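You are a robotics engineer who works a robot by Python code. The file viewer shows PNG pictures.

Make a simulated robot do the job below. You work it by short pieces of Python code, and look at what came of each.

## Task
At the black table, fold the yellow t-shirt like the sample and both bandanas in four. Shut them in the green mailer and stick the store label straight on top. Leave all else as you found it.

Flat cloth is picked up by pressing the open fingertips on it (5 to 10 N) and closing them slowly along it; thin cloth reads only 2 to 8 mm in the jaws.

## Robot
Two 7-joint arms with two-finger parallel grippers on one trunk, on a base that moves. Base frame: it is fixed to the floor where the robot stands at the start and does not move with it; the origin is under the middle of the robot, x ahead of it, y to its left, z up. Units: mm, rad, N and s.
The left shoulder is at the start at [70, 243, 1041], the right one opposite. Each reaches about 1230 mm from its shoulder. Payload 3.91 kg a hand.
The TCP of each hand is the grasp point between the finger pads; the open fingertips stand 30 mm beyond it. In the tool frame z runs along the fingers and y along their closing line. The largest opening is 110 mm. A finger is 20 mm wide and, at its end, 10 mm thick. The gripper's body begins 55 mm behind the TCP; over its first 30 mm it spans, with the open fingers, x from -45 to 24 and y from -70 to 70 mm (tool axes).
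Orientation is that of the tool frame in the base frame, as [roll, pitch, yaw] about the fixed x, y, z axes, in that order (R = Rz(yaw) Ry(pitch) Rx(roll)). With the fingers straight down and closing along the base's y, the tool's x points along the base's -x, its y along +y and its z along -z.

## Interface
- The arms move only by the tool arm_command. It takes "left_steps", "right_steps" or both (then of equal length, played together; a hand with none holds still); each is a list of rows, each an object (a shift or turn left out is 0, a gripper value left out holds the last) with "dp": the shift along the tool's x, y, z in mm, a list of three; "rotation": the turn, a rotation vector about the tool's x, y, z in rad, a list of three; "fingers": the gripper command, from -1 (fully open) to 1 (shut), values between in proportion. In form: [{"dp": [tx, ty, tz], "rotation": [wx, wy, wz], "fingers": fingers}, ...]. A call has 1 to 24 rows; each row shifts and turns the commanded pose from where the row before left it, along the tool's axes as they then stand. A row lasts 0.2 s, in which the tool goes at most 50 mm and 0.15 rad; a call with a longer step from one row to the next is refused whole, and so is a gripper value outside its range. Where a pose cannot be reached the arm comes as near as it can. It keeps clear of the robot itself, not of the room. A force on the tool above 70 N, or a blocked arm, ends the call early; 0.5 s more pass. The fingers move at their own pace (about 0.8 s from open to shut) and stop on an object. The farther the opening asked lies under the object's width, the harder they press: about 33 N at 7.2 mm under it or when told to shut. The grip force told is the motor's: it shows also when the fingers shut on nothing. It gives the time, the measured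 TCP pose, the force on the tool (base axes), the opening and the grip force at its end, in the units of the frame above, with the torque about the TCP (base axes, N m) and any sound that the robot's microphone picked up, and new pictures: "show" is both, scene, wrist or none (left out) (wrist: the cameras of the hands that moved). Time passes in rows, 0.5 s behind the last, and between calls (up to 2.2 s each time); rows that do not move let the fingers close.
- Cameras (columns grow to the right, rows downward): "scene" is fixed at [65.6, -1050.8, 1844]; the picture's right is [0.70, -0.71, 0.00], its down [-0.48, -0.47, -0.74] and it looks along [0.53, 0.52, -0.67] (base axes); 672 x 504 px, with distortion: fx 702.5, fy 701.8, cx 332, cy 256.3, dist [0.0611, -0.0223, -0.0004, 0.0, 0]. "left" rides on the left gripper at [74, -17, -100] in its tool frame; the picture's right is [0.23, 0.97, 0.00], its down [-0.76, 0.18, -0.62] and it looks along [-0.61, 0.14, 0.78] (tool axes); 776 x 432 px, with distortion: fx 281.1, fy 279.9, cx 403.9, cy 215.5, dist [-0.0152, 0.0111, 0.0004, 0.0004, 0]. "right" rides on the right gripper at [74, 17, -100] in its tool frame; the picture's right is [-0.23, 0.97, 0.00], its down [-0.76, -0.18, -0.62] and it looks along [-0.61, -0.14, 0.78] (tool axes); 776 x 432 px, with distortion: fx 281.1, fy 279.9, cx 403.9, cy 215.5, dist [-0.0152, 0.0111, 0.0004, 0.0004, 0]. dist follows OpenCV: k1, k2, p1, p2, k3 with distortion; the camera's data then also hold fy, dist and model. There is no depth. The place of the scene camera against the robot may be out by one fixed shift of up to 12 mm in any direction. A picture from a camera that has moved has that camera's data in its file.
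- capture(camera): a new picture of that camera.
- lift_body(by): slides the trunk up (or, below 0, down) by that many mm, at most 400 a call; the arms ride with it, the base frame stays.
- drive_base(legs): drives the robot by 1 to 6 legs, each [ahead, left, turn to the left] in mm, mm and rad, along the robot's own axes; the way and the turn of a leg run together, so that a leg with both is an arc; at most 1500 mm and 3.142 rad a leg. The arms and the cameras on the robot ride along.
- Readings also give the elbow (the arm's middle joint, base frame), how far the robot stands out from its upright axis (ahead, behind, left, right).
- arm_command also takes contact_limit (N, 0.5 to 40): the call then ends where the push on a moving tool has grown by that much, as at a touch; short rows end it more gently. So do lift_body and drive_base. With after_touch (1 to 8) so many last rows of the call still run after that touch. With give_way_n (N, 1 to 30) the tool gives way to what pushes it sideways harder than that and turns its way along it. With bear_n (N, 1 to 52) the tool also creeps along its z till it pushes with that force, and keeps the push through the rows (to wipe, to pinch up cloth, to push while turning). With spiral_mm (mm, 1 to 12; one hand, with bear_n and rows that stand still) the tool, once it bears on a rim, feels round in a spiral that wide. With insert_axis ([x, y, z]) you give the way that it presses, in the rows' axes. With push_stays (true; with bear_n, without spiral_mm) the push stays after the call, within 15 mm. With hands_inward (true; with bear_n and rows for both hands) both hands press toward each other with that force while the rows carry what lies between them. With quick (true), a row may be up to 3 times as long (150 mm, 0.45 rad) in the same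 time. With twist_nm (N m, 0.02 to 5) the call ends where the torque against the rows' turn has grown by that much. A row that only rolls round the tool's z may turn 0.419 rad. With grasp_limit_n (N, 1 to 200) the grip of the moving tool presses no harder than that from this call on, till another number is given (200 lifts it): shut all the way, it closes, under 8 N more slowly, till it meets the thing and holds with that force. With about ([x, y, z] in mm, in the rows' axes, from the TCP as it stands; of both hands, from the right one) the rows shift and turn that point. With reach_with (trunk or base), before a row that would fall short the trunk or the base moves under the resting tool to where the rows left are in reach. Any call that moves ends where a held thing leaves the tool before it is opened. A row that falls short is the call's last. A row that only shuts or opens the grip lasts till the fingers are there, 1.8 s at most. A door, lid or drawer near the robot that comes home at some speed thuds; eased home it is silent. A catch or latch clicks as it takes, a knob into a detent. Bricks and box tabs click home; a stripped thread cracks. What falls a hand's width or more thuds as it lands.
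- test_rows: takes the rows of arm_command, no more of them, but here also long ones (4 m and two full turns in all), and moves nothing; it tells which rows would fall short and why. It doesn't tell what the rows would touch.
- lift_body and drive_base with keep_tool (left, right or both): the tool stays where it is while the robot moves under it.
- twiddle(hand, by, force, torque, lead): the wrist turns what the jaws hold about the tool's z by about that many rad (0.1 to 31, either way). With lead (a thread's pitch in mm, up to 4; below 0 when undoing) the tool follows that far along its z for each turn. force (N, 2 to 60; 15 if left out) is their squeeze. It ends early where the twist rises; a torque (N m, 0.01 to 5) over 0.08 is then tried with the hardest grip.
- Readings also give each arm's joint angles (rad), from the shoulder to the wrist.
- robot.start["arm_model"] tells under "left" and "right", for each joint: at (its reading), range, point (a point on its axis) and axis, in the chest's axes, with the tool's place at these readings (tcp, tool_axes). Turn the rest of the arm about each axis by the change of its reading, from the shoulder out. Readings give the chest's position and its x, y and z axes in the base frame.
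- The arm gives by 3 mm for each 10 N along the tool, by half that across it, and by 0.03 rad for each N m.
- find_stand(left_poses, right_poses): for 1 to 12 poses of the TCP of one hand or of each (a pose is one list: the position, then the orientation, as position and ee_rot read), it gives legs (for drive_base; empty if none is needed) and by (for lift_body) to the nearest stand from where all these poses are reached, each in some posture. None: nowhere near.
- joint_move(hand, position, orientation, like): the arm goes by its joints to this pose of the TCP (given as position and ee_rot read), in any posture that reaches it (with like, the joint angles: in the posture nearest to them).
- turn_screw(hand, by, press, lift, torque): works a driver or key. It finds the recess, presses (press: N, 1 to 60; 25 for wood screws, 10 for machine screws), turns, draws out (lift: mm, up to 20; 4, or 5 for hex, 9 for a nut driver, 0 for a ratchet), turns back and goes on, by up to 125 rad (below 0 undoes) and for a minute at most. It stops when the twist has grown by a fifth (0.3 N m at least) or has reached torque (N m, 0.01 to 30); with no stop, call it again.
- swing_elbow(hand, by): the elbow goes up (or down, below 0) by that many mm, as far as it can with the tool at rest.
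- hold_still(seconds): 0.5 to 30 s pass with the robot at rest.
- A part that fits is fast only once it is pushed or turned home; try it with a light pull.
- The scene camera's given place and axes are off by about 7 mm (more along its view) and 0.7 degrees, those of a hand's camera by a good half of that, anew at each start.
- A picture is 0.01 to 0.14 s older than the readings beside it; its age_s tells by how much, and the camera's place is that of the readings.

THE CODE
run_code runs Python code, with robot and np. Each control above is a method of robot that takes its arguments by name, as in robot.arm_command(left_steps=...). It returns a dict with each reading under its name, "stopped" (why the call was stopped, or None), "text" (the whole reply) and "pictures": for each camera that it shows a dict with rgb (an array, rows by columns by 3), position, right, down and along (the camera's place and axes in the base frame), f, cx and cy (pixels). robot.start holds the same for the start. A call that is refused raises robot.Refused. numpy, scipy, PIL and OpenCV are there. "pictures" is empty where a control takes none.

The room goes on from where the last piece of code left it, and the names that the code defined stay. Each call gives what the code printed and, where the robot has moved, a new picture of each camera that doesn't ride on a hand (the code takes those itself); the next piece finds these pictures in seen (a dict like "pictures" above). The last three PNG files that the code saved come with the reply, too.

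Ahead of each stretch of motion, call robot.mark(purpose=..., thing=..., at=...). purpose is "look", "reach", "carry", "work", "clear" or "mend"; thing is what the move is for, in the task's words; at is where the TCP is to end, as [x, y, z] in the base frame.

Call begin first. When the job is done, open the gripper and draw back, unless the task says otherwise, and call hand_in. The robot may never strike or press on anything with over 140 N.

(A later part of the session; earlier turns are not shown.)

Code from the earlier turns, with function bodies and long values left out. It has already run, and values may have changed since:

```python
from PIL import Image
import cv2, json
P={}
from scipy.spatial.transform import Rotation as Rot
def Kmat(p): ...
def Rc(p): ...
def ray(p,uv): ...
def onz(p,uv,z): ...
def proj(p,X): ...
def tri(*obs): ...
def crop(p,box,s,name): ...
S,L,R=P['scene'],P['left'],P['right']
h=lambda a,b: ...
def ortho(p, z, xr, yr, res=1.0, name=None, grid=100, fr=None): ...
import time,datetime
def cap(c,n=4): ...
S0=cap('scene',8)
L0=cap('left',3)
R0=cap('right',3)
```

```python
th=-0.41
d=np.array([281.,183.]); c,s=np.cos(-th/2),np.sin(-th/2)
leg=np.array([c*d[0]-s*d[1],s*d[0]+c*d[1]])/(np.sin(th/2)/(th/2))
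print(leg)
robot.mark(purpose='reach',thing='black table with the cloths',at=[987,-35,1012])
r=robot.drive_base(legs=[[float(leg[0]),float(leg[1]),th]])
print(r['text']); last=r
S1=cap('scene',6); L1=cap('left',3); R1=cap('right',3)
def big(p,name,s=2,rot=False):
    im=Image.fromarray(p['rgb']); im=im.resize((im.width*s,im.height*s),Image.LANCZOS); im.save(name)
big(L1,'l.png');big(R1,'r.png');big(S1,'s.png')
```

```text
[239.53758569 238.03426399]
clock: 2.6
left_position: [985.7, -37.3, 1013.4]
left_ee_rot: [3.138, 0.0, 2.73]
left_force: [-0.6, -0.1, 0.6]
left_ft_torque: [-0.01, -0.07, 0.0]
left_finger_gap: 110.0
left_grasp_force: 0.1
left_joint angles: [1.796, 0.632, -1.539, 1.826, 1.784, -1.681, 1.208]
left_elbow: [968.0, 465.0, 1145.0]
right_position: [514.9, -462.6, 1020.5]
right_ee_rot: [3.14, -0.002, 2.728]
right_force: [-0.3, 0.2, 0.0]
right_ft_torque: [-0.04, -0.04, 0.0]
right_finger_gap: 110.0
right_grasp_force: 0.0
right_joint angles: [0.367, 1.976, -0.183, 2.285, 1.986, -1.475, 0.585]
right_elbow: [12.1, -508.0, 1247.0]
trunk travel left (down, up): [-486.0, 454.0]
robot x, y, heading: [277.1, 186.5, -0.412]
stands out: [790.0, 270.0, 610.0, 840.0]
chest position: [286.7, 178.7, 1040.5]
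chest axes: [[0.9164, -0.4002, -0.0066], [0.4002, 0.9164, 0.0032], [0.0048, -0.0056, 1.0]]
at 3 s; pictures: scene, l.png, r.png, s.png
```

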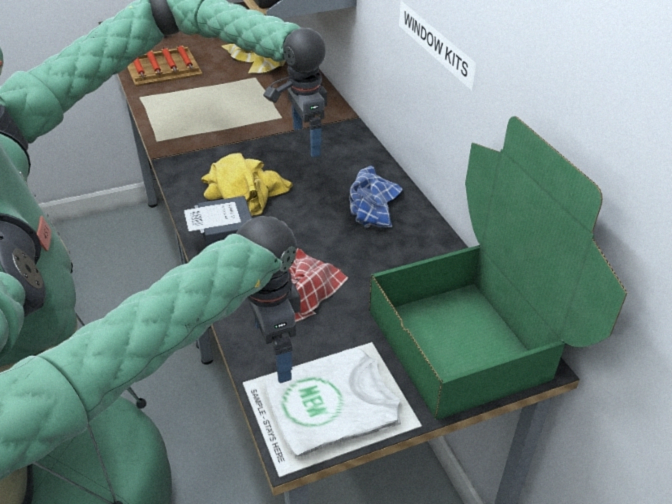

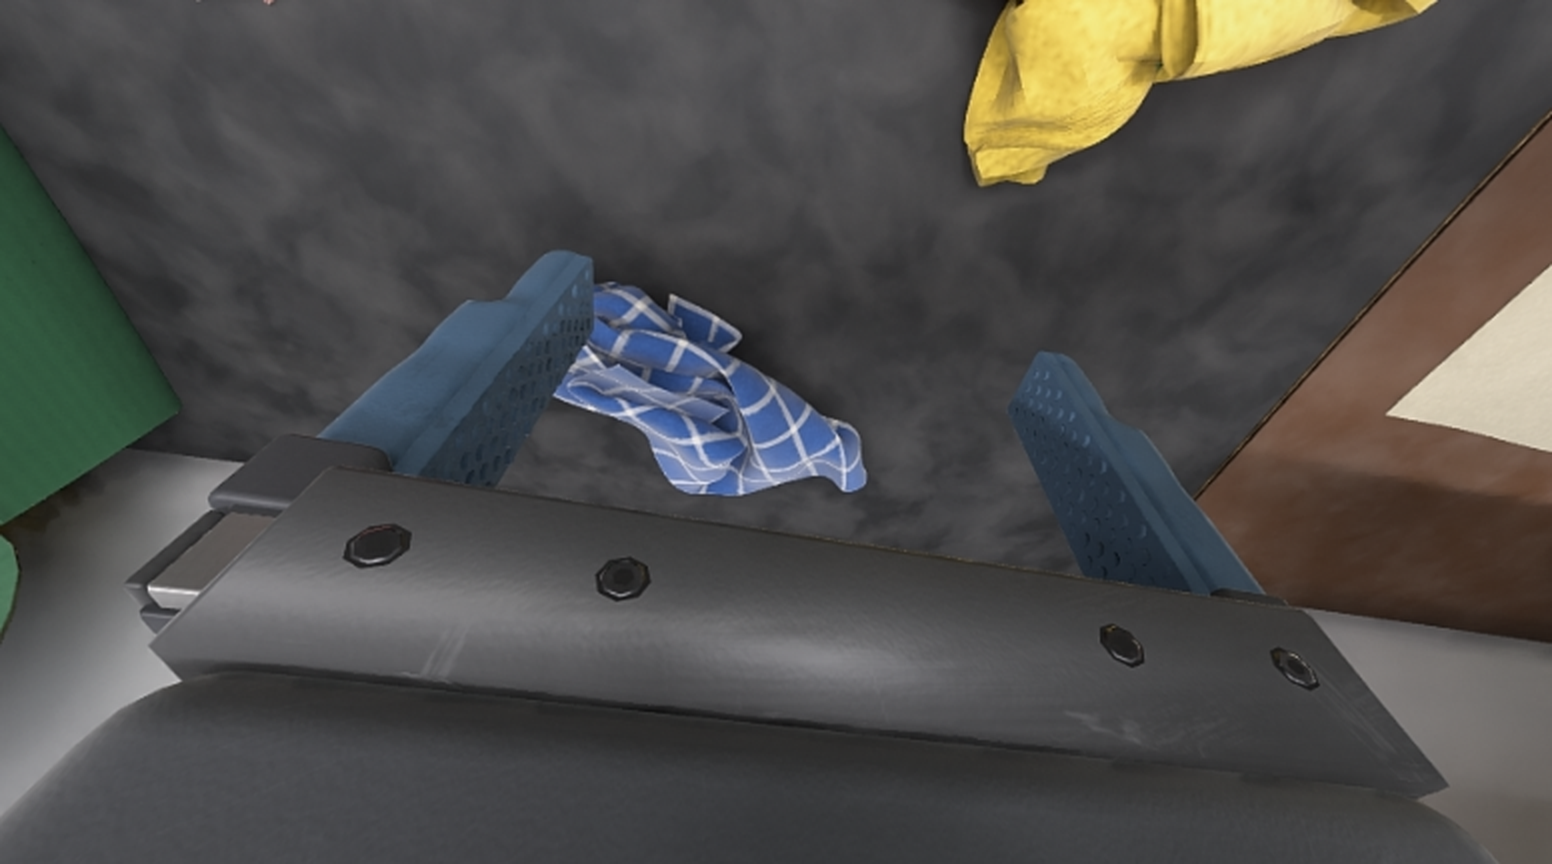

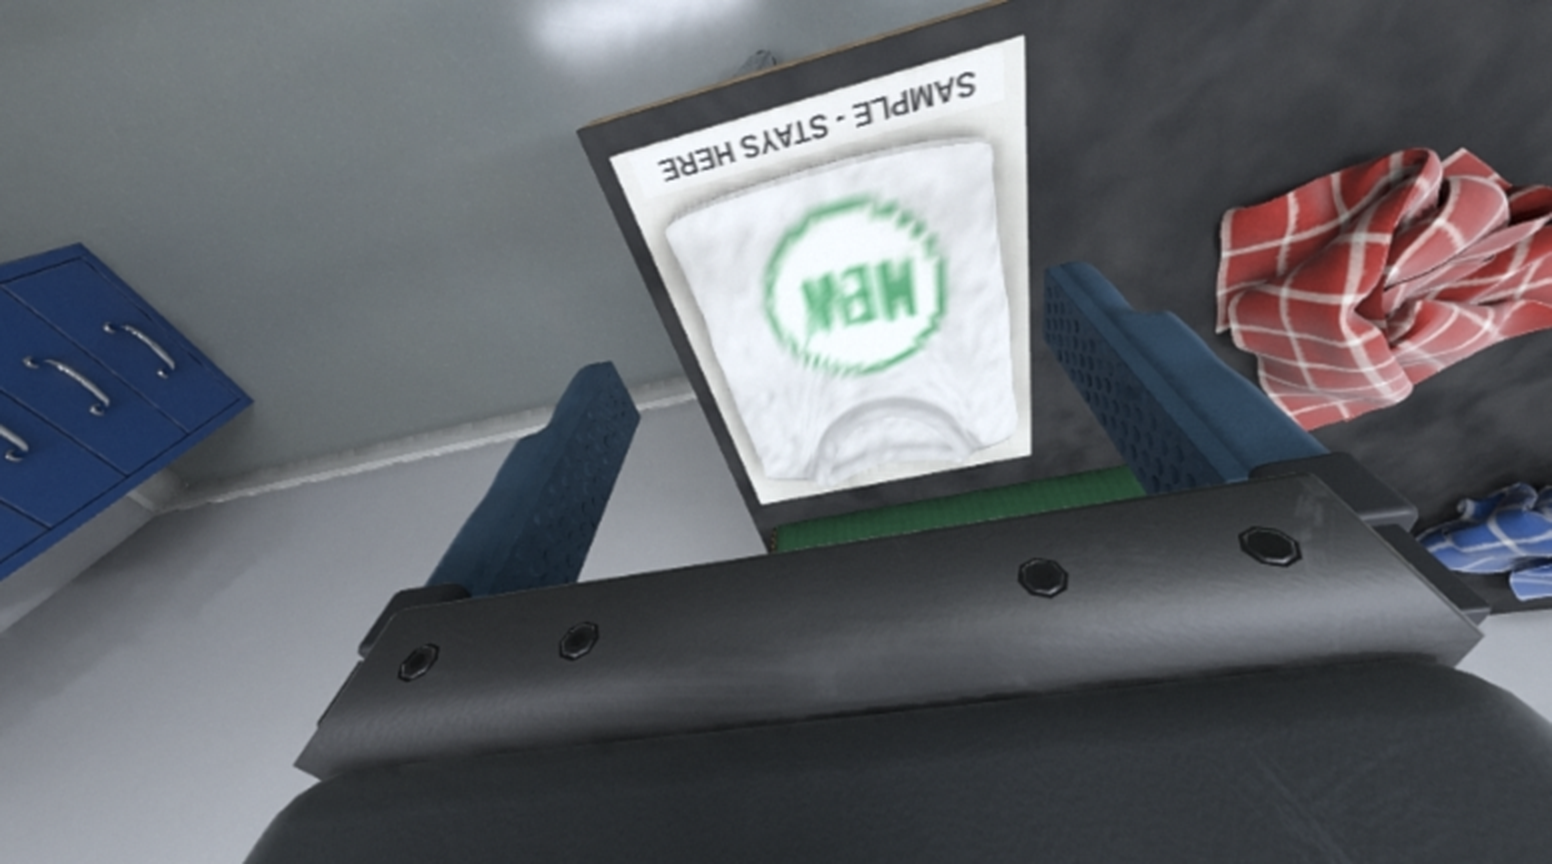

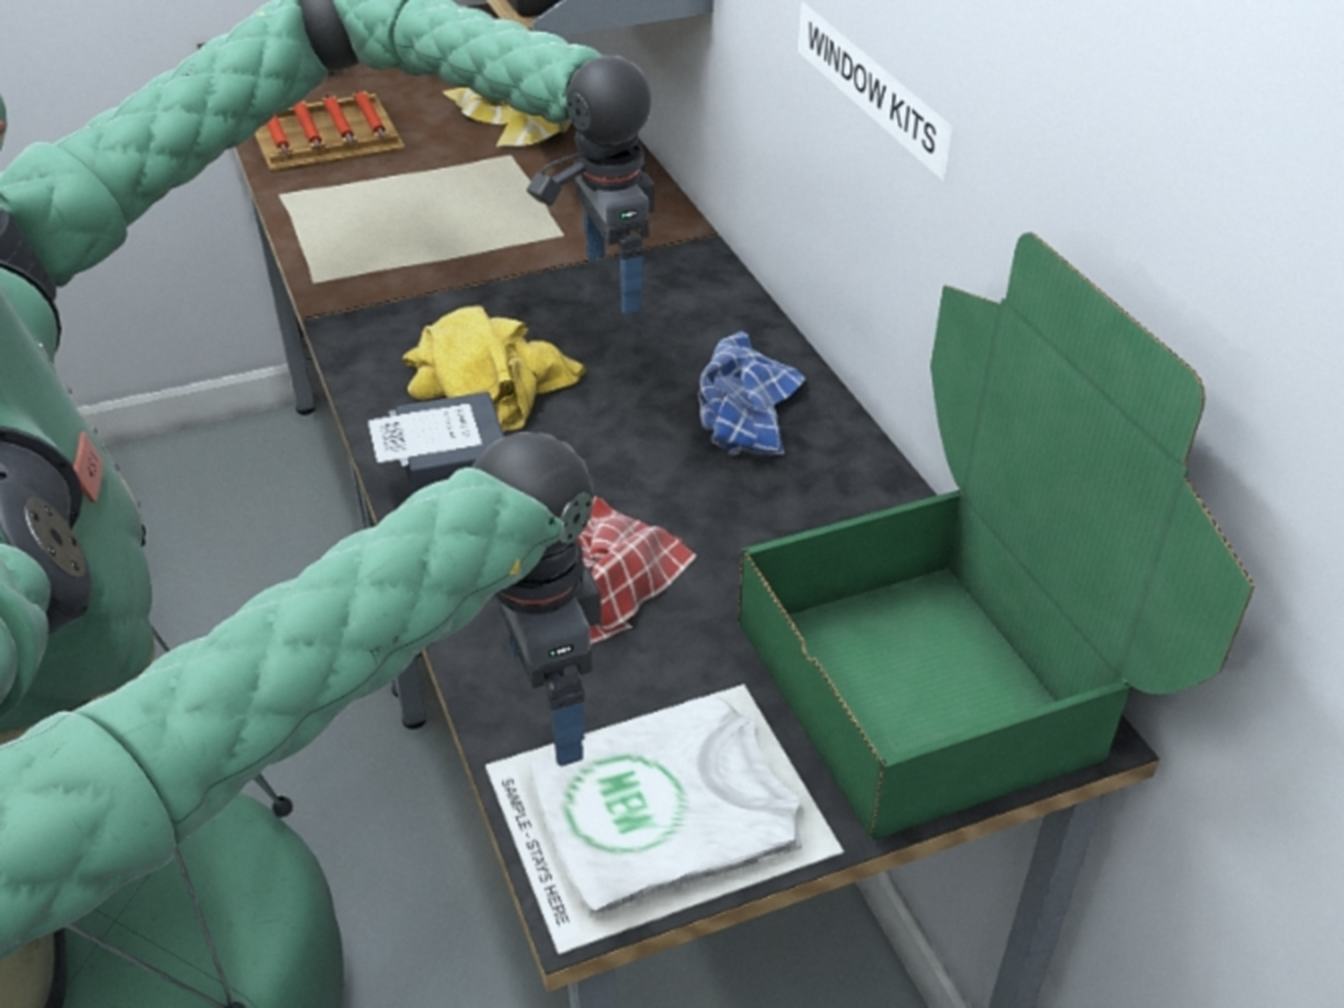

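```python
from scipy.optimize import least_squares
def Rr(rpy): return Rot.from_euler('xyz',rpy).as_matrix()
def corr(p,e):
    q=dict(p); M=Rc(p)
    q['position']=np.array(p['position'])+M.T@e[:3]
    M2=Rot.from_rotvec(e[3:6]).as_matrix()@M
    q['right'],q['down'],q['along']=M2; return q
def sub(p,uv,w=3):
    g=cv2.cvtColor(p['rgb'],cv2.COLOR_RGB2GRAY)
    c=cv2.cornerSubPix(g,np.array([uv],np.float32).reshape(1,1,2),(w,w),(-1,-1),(3,30,.01)).ravel()
    return tuple(c) if np.linalg.norm(c-np.array(uv))<1.5 else uv
H=lambda p,a,b:(p,sub(p,h(a,b)))
G=lambda p,a,b:(p,h(a,b))
# (observations, on_table)
PTS={'NR':([H(S1,558,952),H(R0,714,136),H(R1,610,157)],1),
'FR':([H(S1,843,853),H(R0,696,499),H(R1,761,504)],1),
'FL':([H(S1,745,685),H(R0,950,527),H(R1,1031,455)],1),
'NL':([H(S1,486,764),H(R0,1101,204),H(R1,1024,36)],1),
'tFR':([G(S1,547,975),G(R0,696,95),G(R1,578,130)],1),
'tFL':([G(S1,303,318),G(L0,1238,415)],1),
'pNR':([H(S1,314,281),H(L0,1257,491)],1),
'pNL':([H(S1,279,195),H(L0,1404,609)],1),
'pFR':([H(S1,563,236),H(L1,1387,415)],1),
'lab1':([H(S0,369,421),H(L0,812,135)],0),
'lab2':([H(S0,470,403),H(L0,651,338)],0),
'lab3':([H(S0,482,443),H(L0,491,230)],0)}
def tip(r,hand,sg): return np.array(r[hand+'_position'])+Rr(r[hand+'_ee_rot'])@np.array([0,60*sg,30])
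KN=[(S1,h(569,762),tip(last,'right',-1)),(S1,h(631,311),tip(last,'left',-1)),(S0,h(586,809),tip(robot.start,'right',-1)),(S0,h(404,355),tip(robot.start,'left',-1)),(S0,h(337,308),tip(robot.start,'left',1))]
for p,uv,X in KN: print(np.round(uv,1),proj(p,X).round(1))
CI={'scene':0,'left':1,'right':2}
def BA(zt=None,verbose=True):
    global ERR,ZT,PX
    names=list(PTS)
    x0=np.r_[np.zeros(18),785,np.concatenate([tri(*PTS[n][0])[0] for n in names])]
    def res(x):
        E=x[:18].reshape(3,6); z=x[18]; o=[]
        o+=list(E[0,:3]/8)+list(E[0,3:]/0.008)+list(E[1:,:3].ravel()/2.5)+list(E[1:,3:].ravel()/0.005)
        if zt is not None: o.append((z-zt)/0.7)
        for i,n in enumerate(names):
            X=x[19+3*i:22+3*i]
            for p,uv in PTS[n][0]: o+=list((proj(corr(p,E[CI[p['cam']]]),X)-uv)/0.7)
            if PTS[n][1]: o.append((X[2]-z)/1.)
        for p,uv,X in KN: o+=list((proj(corr(p,E[CI[p['cam']]]),X)-uv)/1.5)
        return np.array(o)
    s=least_squares(res,x0,loss='soft_l1',x_scale=np.r_[np.tile([1,1,1,.002,.002,.002],3),np.ones(len(x0)-18)])
    ERR=s.x[:18].reshape(3,6); ZT=s.x[18]; PX={n:s.x[19+3*i:22+3*i] for i,n in enumerate(names)}
    if verbose:
        print('cost',s.cost,'zt',ZT); print(ERR.round(4))
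        for n in names: print(n,PX[n].round(1),[np.round(proj(C(p),PX[n])-uv,1).tolist() for p,uv in PTS[n][0]])
        for p,uv,X in KN: print((proj(C(p),X)-uv).round(1))
C=lambda p:corr(p,ERR[CI[p['cam']]])
np.set_printoptions(suppress=True,linewidth=160)
BA()
```

```text
[284.2 380.8] [279.8 373.4]
[315.2 155.2] [309.1 147.1]
[292.8 404.2] [289.6 395. ]
[201.8 177.2] [195.1 168.7]
[168.2 153.8] [161.6 146.4]
cost 9.657156914530711 zt 804.0469669759782
[[ 1.4815 -5.6297 -7.2621 -0.0078  0.008   0.0085]
 [-2.4679  0.9983  1.7909  0.0018  0.0082 -0.0007]
 [-2.4202  0.4056 -0.1925 -0.0021  0.0011  0.0034]]
NR [ 446.  -544.1  804.3] [[0.2, 0.4], [0.2, 0.2], [-0.0, -0.2]]
FR [ 691.4 -645.1  804.4] [[0.4, -0.1], [0.1, -0.2], [-0.1, -0.3]]
FL [ 771.  -450.4  804.2] [[0.2, 0.2], [0.0, 0.3], [0.1, -0.4]]
NL [ 526.  -349.4  804.2] [[0.2, 0.3], [0.1, -0.1], [0.1, 0.1]]
tFR [ 427.4 -547.9  802.5] [[-1.2, -1.0], [-0.1, 0.5], [-0.5, -0.1]]
tFL [824.8 397.1 804.1] [[-0.3, 0.2], [-0.1, 0.1]]
pNR [884.4 460.6 804. ] [[-0.1, -0.1], [-0.1, -0.0]]
pNL [986.  699.5 804. ] [[0.1, 0.1], [0.1, 0.0]]
pFR [1214.3  317.7  804. ] [[-0.2, -0.3], [-0.1, -0.0]]
lab1 [707.1  70.3 879.3] [[0.0, -0.0], [0.0, -0.0]]
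lab2 [807.2  15.4 880.4] [[0.1, -0.1], [0.0, -0.1]]
lab3 [770.7 -51.4 880.3] [[-0.1, 0.1], [-0.0, 0.1]]
[-0.5  0.6]
[-0.1  0.4]
[ 0.5 -1.1]
[ 0.  -0.9]
[0.6 0.1]
at 3 s; pictures: none, as the robot has not moved
```

```python
TO=np.array([427.4,-547.9]); TA=-0.398
RT=Rot.from_euler('z',TA).as_matrix()
def T2B(p): return RT@np.array(p,float)+np.array([TO[0],TO[1],ZT])   # table (u,v,h) -> base
def B2T(X): return (np.array(X,float)-np.array([TO[0],TO[1],ZT]))@RT
def top(p,name=None,ur=(-50,650),vr=(-30,1100),res=0.8,hh=0,grid=50):
    return ortho(C(p),ZT+hh,ur,vr,res,name,grid,(TO,TA))
def at(p,uv,hh=0): return B2T(onz(C(p),uv,ZT+hh)).round(1)
def triT(*obs):
    X,e=tri(*[(C(p),uv) for p,uv in obs]); return B2T(X).round(1),e
def projT(p,X): return proj(C(p),T2B(X))
_=top(S1,'a.png');_=top(L1,'b.png');_=top(R1,'c.png')
for n in PX: print(n,B2T(PX[n]).round(1))
print(B2T([277.1,186.5,0]),B2T(last['left_position']),B2T(last['right_position']))
```

```text
NR [15.6 10.7  0.3]
FR [281.   12.7   0.3]
FL [279.  223.1   0.1]
NL [ 14.  221.2   0.1]
tFR [-0.   0.  -1.6]
tFL [   0.1 1025.2    0. ]
pNR [  30.4 1106.8   -0. ]
pNL [  31.4 1366.4   -0. ]
pFR [ 389.9 1102.9   -0. ]
lab1 [ 18.3 678.3  75.3]
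lab2 [131.8 666.5  76.3]
lab3 [124.  590.8  76.2]
[-423.18765473  618.74522938 -804.04696698] [316.76612768 687.07384636 209.35303302] [ 47.60063869 112.54563162 216.45303302]
at 3 s; pictures: a.png, b.png, c.png
```

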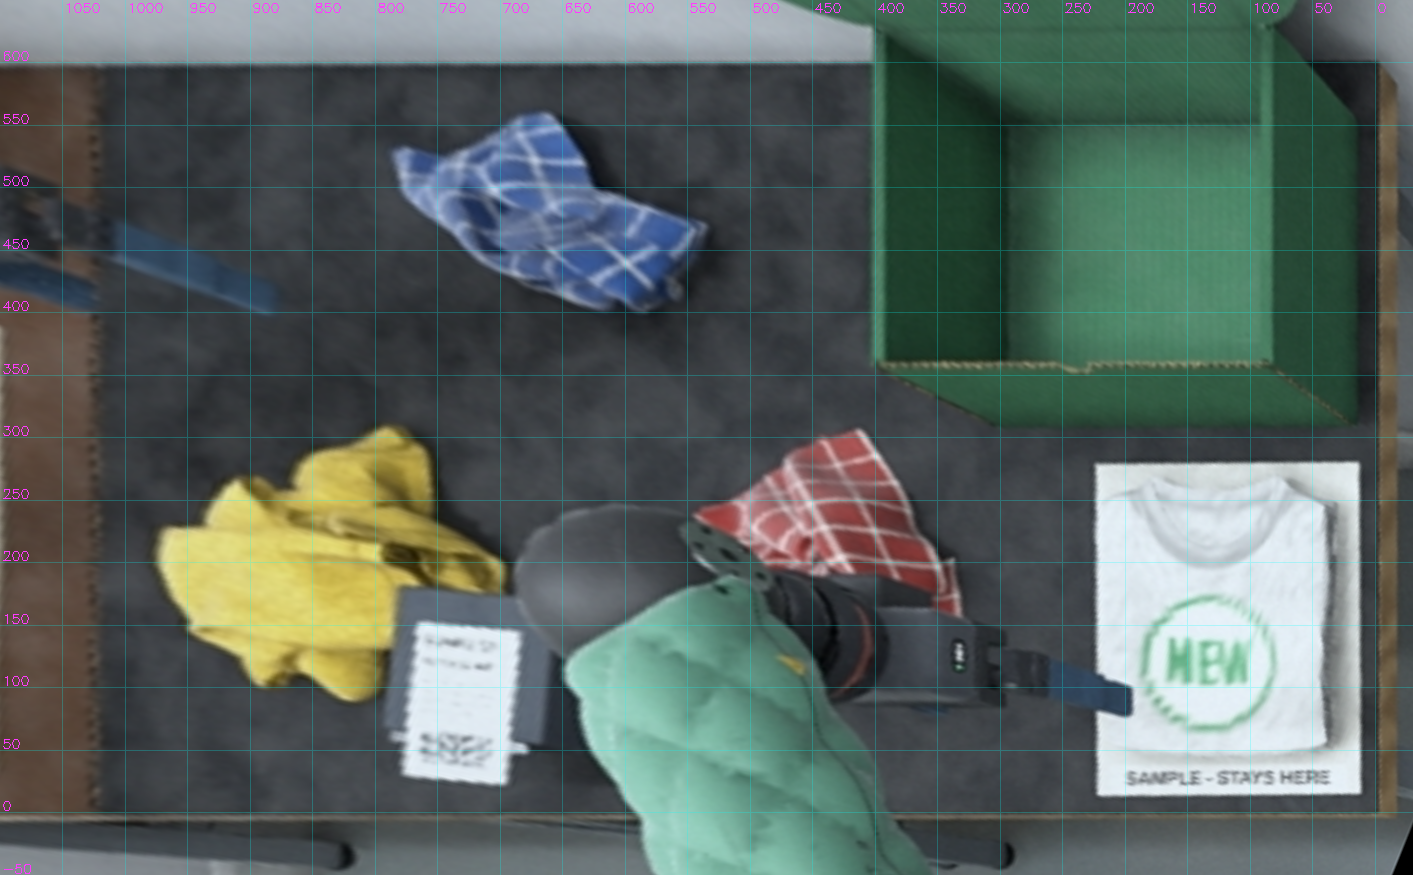

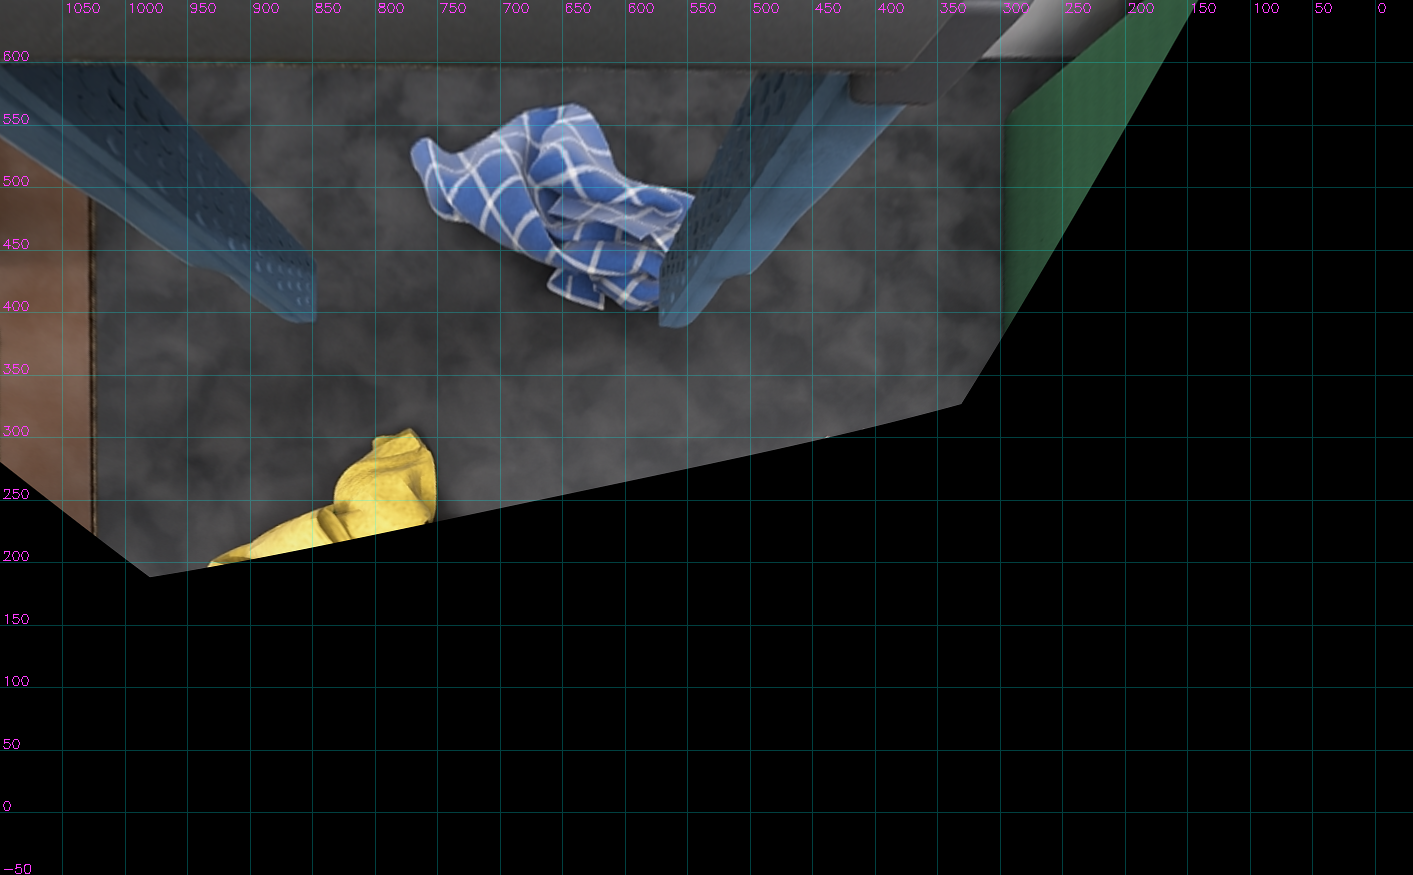

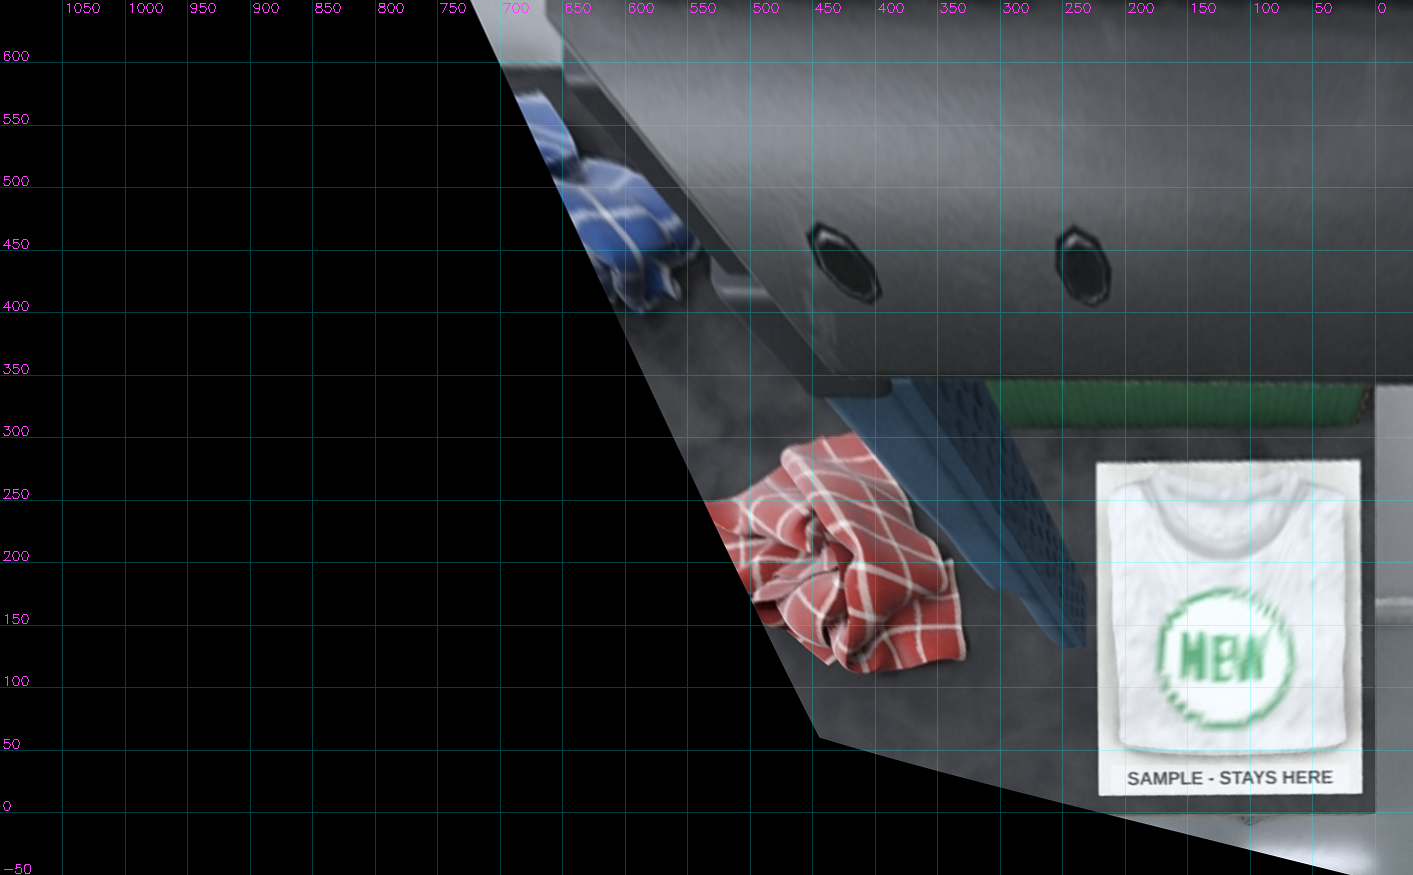

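```python
def multi(ps,name,ur,vr,res,hh=0,grid=50):
    ims=[top(p,None,ur,vr,res,hh,grid) for p in ps]
    Image.fromarray(np.hstack(ims)).save(name)
multi([R1,L0,S0],'a.png',(70,340),(300,580),0.45,5)
crop(R1,(590,50,776,230),7,'b.png'); crop(L0,(0,0,230,170),6,'c.png')
```

```text
at 3 s; pictures: a.png, b.png, c.png
```

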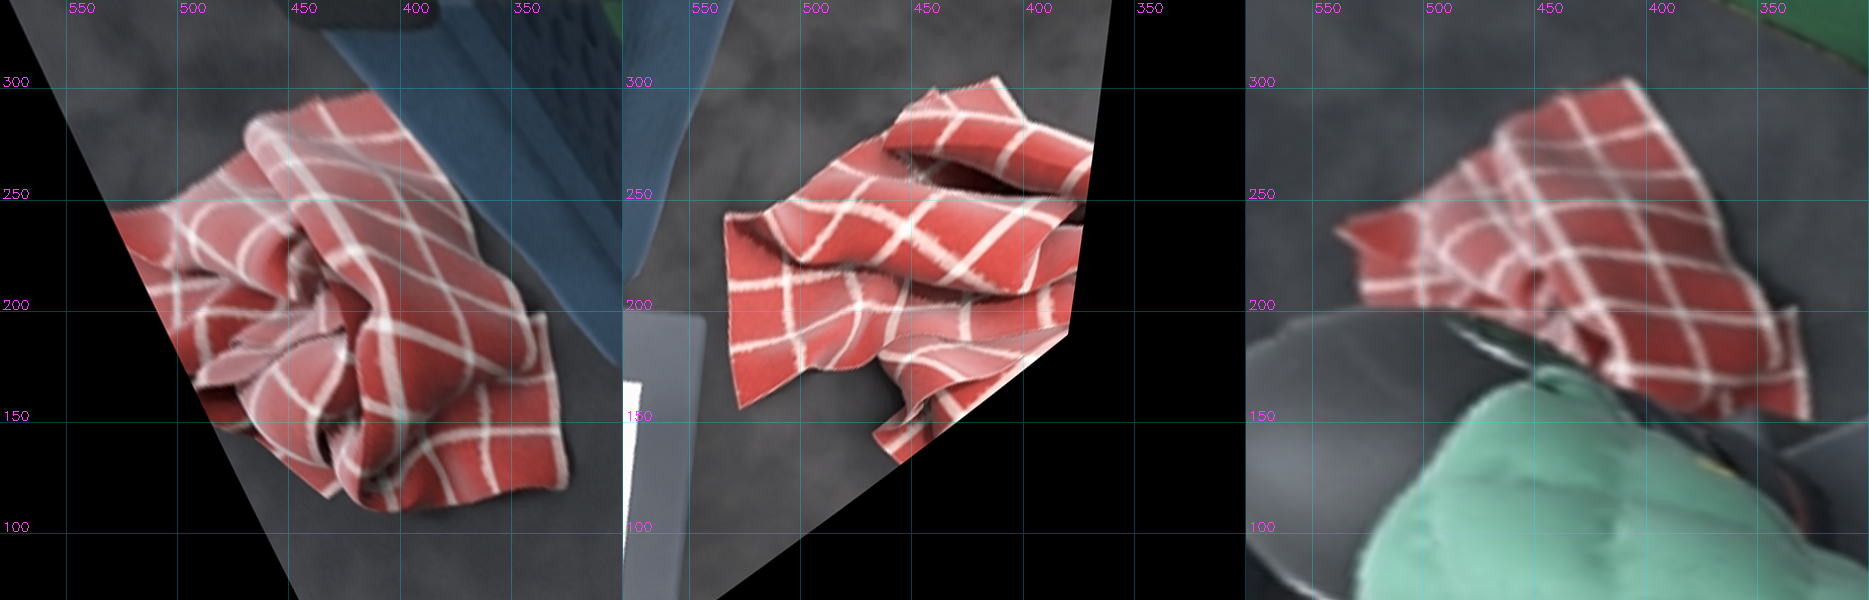

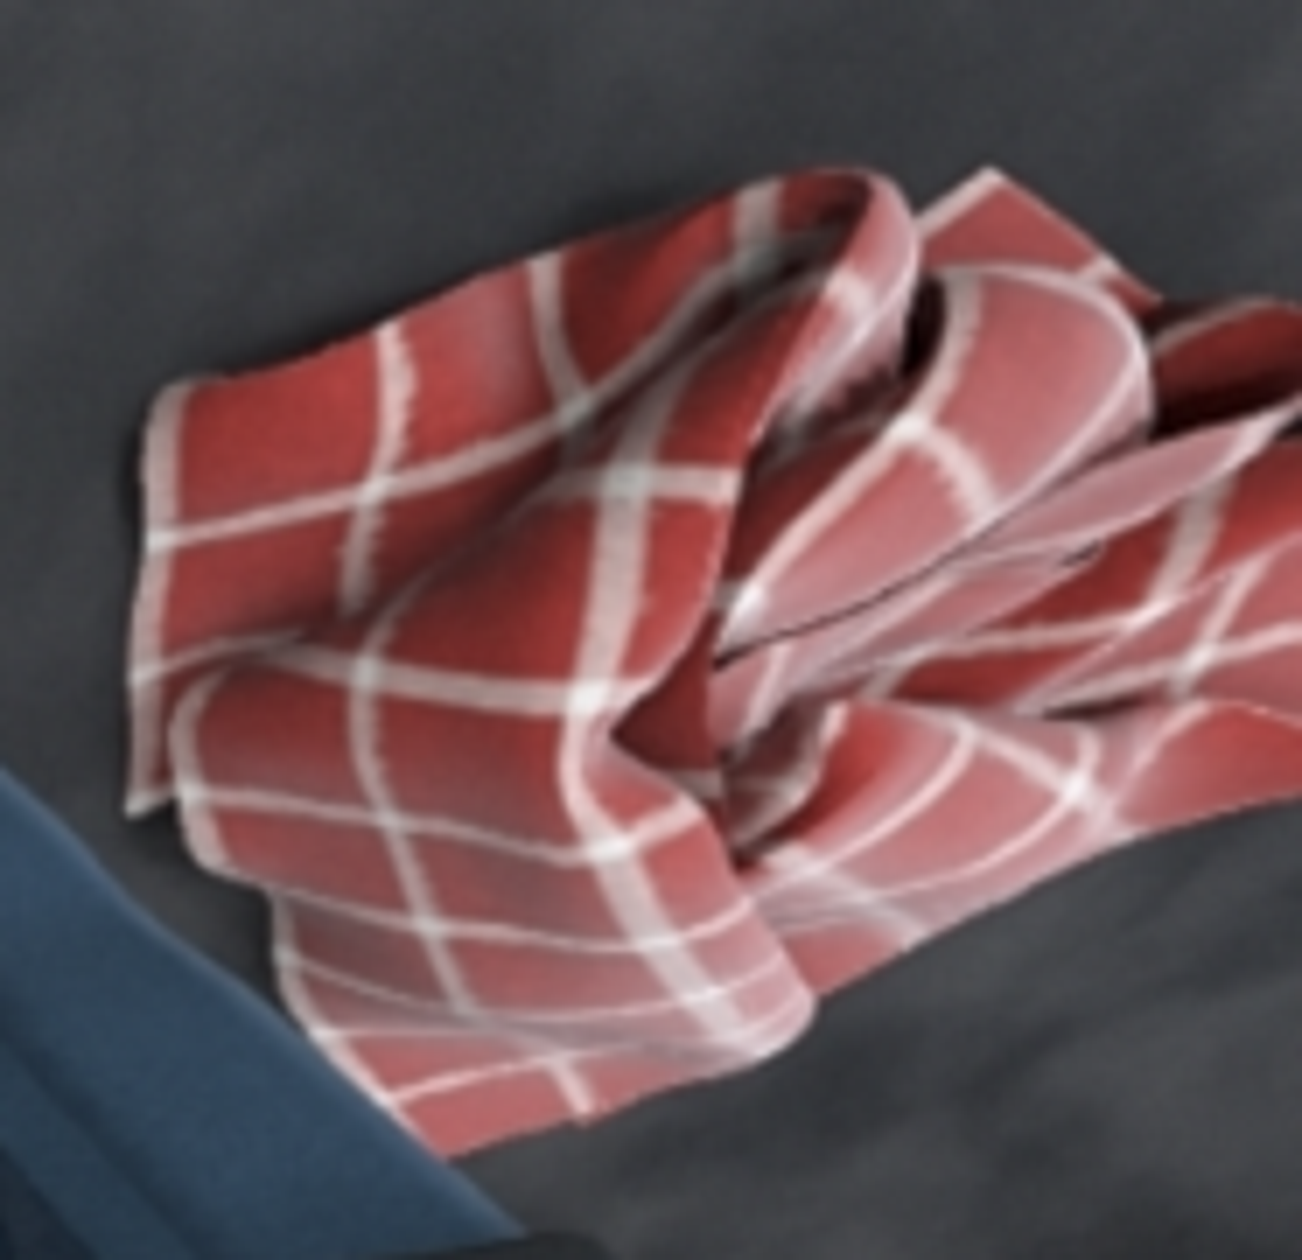

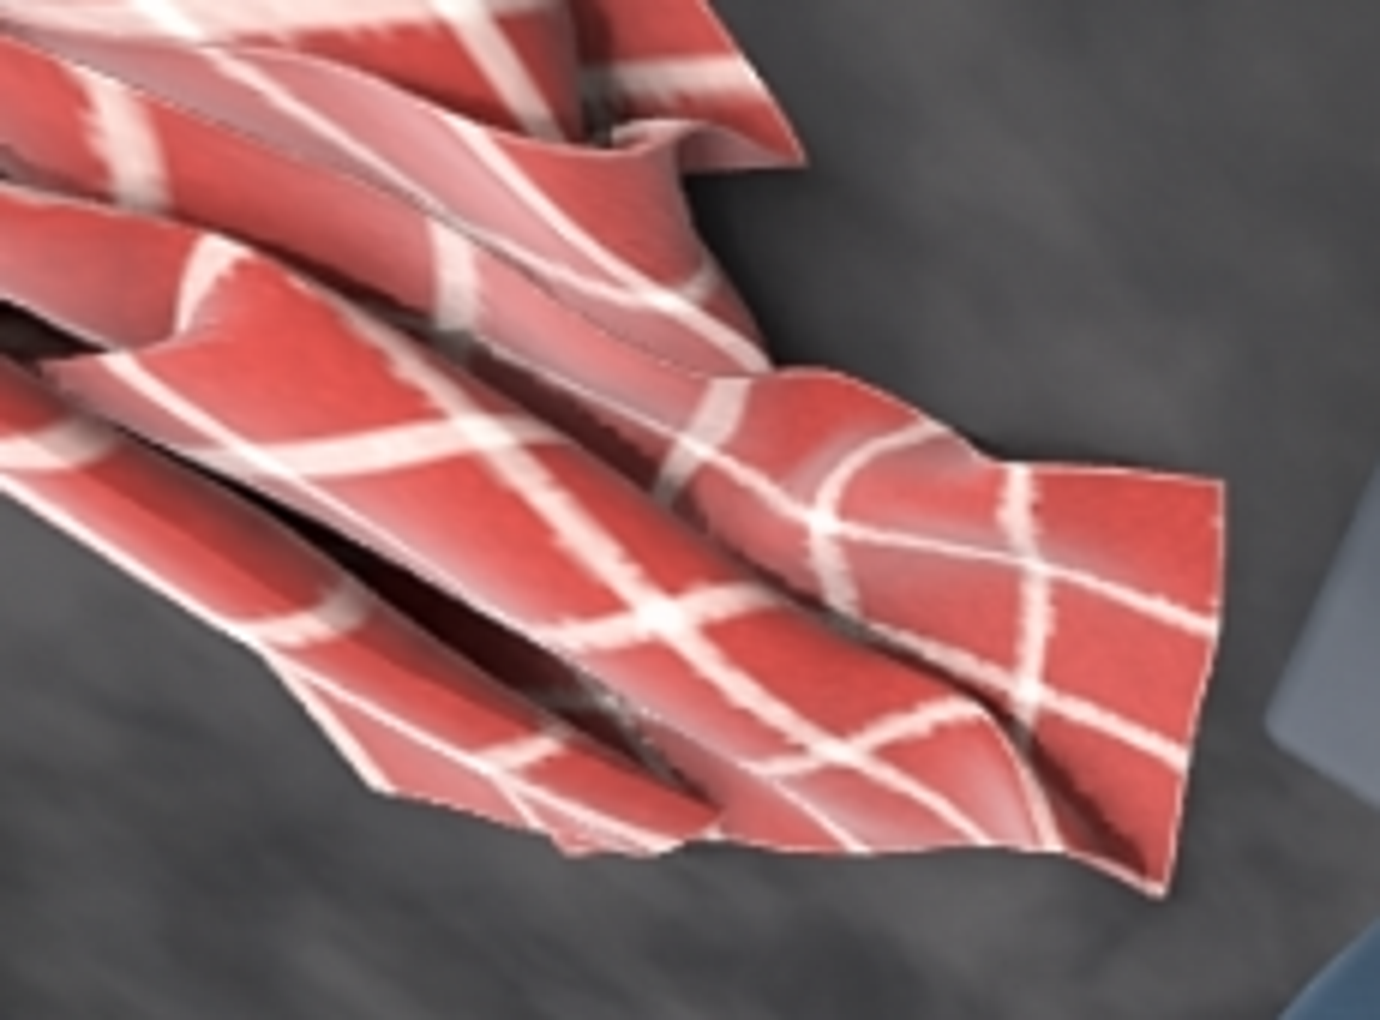

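```python
from scipy.interpolate import PchipInterpolator
R0T=np.diag([-1.,1,-1])
def ori(psi=0,ty=0,tx=0):
    # table frame; psi yaw (deg); ty>0: fingers point toward tool +x (camera side); tx>0: fingers point toward tool -y
    return Rot.from_euler('z',psi,degrees=True).as_matrix()@R0T@Rot.from_euler('y',ty,degrees=True).as_matrix()@Rot.from_euler('x',tx,degrees=True).as_matrix()
GAP={'left':110.,'right':110.}
def pose(hand,r=None):
    r=r or last
    R=RT.T@Rr(r[hand+'_ee_rot']); return B2T(r[hand+'_position'])+30*R[:,2],R      # fingertip centre
def fv(g): return float(np.clip(1-g/55.,-1,1))
def K(p=None,R=None,g=None): return (None if p is None else np.array(p,float),R,g)
def sample(keys,v=200,w=0.6,ease=True,start=None,dur=None):
    hs=list(keys); n=len(keys[hs[0]]); KK={}
    for hd in hs:
        p,R=(start or {}).get(hd) or pose(hd); g=GAP[hd]; l=[(p,R,g)]
        for k in keys[hd]:
            p=p if k[0] is None else k[0]; R=R if k[1] is None else k[1]; g=g if k[2] is None else k[2]; l.append((p,R,g))
        KK[hd]=l
    vs=np.broadcast_to(v,n); T=[0]
    for i in range(n):
        t=0.2
        for hd in hs:
            a,b=KK[hd][i],KK[hd][i+1]
            t=max(t,np.linalg.norm((b[0]-30*b[1][:,2])-(a[0]-30*a[1][:,2]))/vs[i],Rot.from_matrix(a[1].T@b[1]).magnitude()/w,abs(b[2]-a[2])/130)
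        if dur is not None and dur[i]: t=max(t,dur[i])
        T.append(T[-1]+t)
    T=np.array(T); N=max(1,int(np.ceil(T[-1]/0.2-1e-6)))+(1 if ease and T[-1]>0.5 else 0)
    while True:
        wt=np.ones(N)
        if ease and N>=3: wt[0]=wt[-1]=0.5
        ts=np.r_[0,np.cumsum(wt)]/wt.sum()*T[-1]; out={}; ok=True
        for hd in hs:
            l=KK[hd]; Pp=np.array([k[0] for k in l])
            ps=PchipInterpolator(T,Pp)(ts) if n>1 else np.array([np.interp(ts,T,Pp[:,j]) for j in range(3)]).T
            gs=np.interp(ts,T,[k[2] for k in l]); Rs=[]
            for t in ts:
                i=min(np.searchsorted(T,t,'right')-1,n-1); f=(t-T[i])/(T[i+1]-T[i])
                Rs.append(l[i][1]@Rot.from_rotvec(f*Rot.from_matrix(l[i][1].T@l[i+1][1]).as_rotvec()).as_matrix())
            rows=[]
            for j in range(N):
                dp=Rs[j].T@((ps[j+1]-30*Rs[j+1][:,2])-(ps[j]-30*Rs[j][:,2])); rv=Rot.from_matrix(Rs[j].T@Rs[j+1]).as_rotvec()
                if np.linalg.norm(dp)>49.5 or np.linalg.norm(rv)>0.148: ok=False
                rows.append({'dp':[float(x) for x in dp],'rotation':[float(x) for x in rv],'fingers':fv(gs[j+1])})
            out[hd]=rows
        if ok: break
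        N+=1
    return out,{hd:KK[hd][-1] for hd in hs}
def st(r=None):
    r=r or last
    for hd in('left','right'):
        p,R=pose(hd,r)
        print(hd[0],'tip',p.round(1),'z',R[:,2].round(2),'x',R[:,0].round(2),'gap',r[hd+'_finger_gap'],'gf',r[hd+'_grasp_force'],'F',(RT.T@np.array(r[hd+'_force'])).round(1),'elb',B2T(r[hd+'_elbow']).round(),'j',np.round(r[hd+'_joint angles'],2).tolist())
    ex=[l for l in r['text'].split('\n') if not l.startswith(('left_','right_','chest','stands','trunk','robot x'))]
    print(' | '.join(ex),'| stopped:',r['stopped'],'| chest z',r['chest position'][2])
def test(left=None,right=None,**kw):
    keys={k:v for k,v in(('left',left),('right',right)) if v}
    rows,_=sample(keys,**kw); n=len(next(iter(rows.values())))
    if n>24:
        m=int(np.ceil(n/24)); new={}
        for hd,rs in rows.items():
            o=[]
            for i in range(0,n,m):
                p=np.zeros(3);R=np.eye(3)
                for q in rs[i:i+m]: p=p+R@np.array(q['dp']); R=R@Rot.from_rotvec(q['rotation']).as_matrix()
                o.append({'dp':p.tolist(),'rotation':Rot.from_matrix(R).as_rotvec().tolist(),'fingers':q['fingers']})
            new[hd]=o
        rows=new
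    r=robot.test_rows(**{k+'_steps':v for k,v in rows.items()}); print(n,'rows:',r['text']); return r
def send(rows,quiet=False,**kw):
    global last
    n=len(next(iter(rows.values()))); m=int(np.ceil(n/24)); sz=int(np.ceil(n/m))
    for i in range(0,n,sz):
        last=robot.arm_command(**{k+'_steps':v[i:i+sz] for k,v in rows.items()},**kw)
        for hd,v in rows.items():
            for q in v[i:i+sz]:
                if 'fingers' in q: GAP[hd]=55*(1-q['fingers'])
        if last['stopped']: break
    if not quiet or last['stopped']: st()
    return last
def go(left=None,right=None,v=200,w=0.6,ease=True,dur=None,quiet=False,**kw):
    keys={k:v_ for k,v_ in(('left',left),('right',right)) if v_}
    rows,end=sample(keys,v,w,ease,dur=dur)
    r=send(rows,quiet,**kw)
    if not kw.get('contact_limit') and not kw.get('bear_n'):
        for hd in end:
            e=np.linalg.norm(pose(hd)[0]-end[hd][0])
            if e>4: print('!! off',hd,round(e,1))
    return r
def mark(purpose,thing,p,R=None):
    R=ori() if R is None else R
    robot.mark(purpose=purpose,thing=thing,at=[round(float(x),1) for x in T2B(np.array(p,float)-30*R[:,2])])
def unit(v): v=np.array(v,float); return v/np.linalg.norm(v)
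st()
# red: A near corner (right hand), B far corner (left hand)
A=np.array([120,325.]); eA=unit([1,.1]); nA=np.array([-eA[1],eA[0]])
B=np.array([304,410.]); eB=unit([.88,.47]); nB=np.array([-eB[1],eB[0]])
gA=A+14*eA+24*nA; gB=B-14*eB+24*nB
psA=np.degrees(np.arctan2(eA[1],eA[0])); psB=np.degrees(np.arctan2(eB[1],eB[0]))
print(gA,gB,psA,psB)
_=test(left=[K([gB[0],gB[1]+30,130],ori(psB),40),K([*gB,0])],right=[K([gA[0],gA[1]-20,130],ori(psA),40),K([*gA,0])])
```

```text
l tip [316.8 687.2 179.4] z [ 0.  0. -1.] x [-1.    0.01  0.  ] gap 110.0 gf 0.1 F [-0.5 -0.3  0.6] elb [ 106. 1143.  341.] j [1.8, 0.63, -1.54, 1.83, 1.78, -1.68, 1.21]
r tip [ 47.5 112.6 186.5] z [-0.  0. -1.] x [-1.    0.02  0.  ] gap 110.0 gf 0.0 F [-0.4  0.1  0. ] elb [-398. -124.  443.] j [0.37, 1.98, -0.18, 2.28, 1.99, -1.48, 0.58]
clock: 2.6 | stopped: None | chest z 1040.5
[131.54243141 350.27394463] [280.34434373 424.57428992] 5.710593137499642 28.106269820801877
12 rows: every row is in reach
at 3 s; pictures: scene
```

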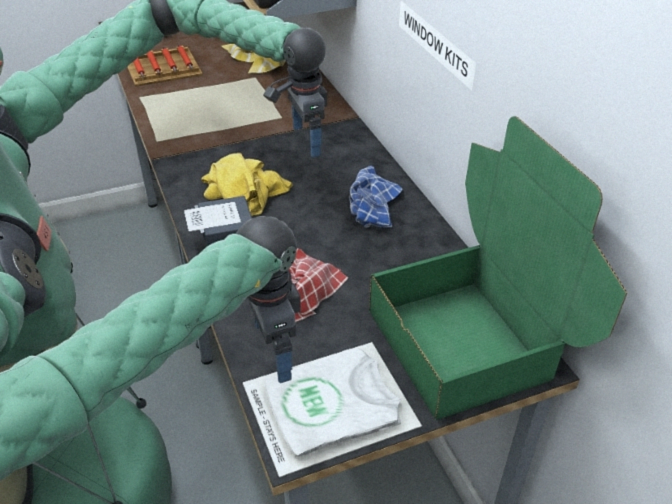

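```python
RA=ori(psA,-6); RB=ori(psB,8)
mark('reach','red bandana',[*gA,0])
go(left=[K([gB[0]+10,gB[1]+50,130],RB,50),K([*gB,45],RB,40)],right=[K([gA[0]-15,gA[1]-40,130],RA,50),K([*gA,45],RA,40)],v=[250,150])
def snap(n=3,cams=('scene','left','right')):
    global S,L,R
    if 'scene' in cams: S=cap('scene',n+2)
    if 'left' in cams: L=cap('left',n)
    if 'right' in cams: R=cap('right',n)
def two(name,s=1.5):
    im=np.vstack([L['rgb'],R['rgb']]); Image.fromarray(im).resize((int(776*s),int(864*s)),Image.LANCZOS).save(name)
snap(); L2,R2=L,R; two('a.png',1.7); multi([L,R],'b.png',(70,380),(280,560),0.45,3)
```

```text
l tip [280.3 426.7  46.2] z [-0.13 -0.07 -0.99] x [-0.87 -0.46  0.14] gap 40.0 gf 0.1 F [-0.  -0.2  0.2] elb [190. 933. 289.] j [1.67, 0.22, -1.63, 1.63, 1.8, -1.48, 1.9]
r tip [131.7 351.5  46.4] z [ 0.1   0.01 -0.99] x [-0.99 -0.1  -0.1 ] gap 40.0 gf 0.0 F [-0.2 -0.3 -0.2] elb [-119.   -5.  547.] j [-0.57, 2.34, 0.47, 2.39, 1.76, -0.91, 1.08]
clock: 6.1 | left joints allow a turn about the tool's z of: [4.887, -1.571] | right joints allow a turn about the tool's z of: [1.92, -4.014] | stopped: None | chest z 1040.7
at 6 s; pictures: scene, a.png, b.png
```

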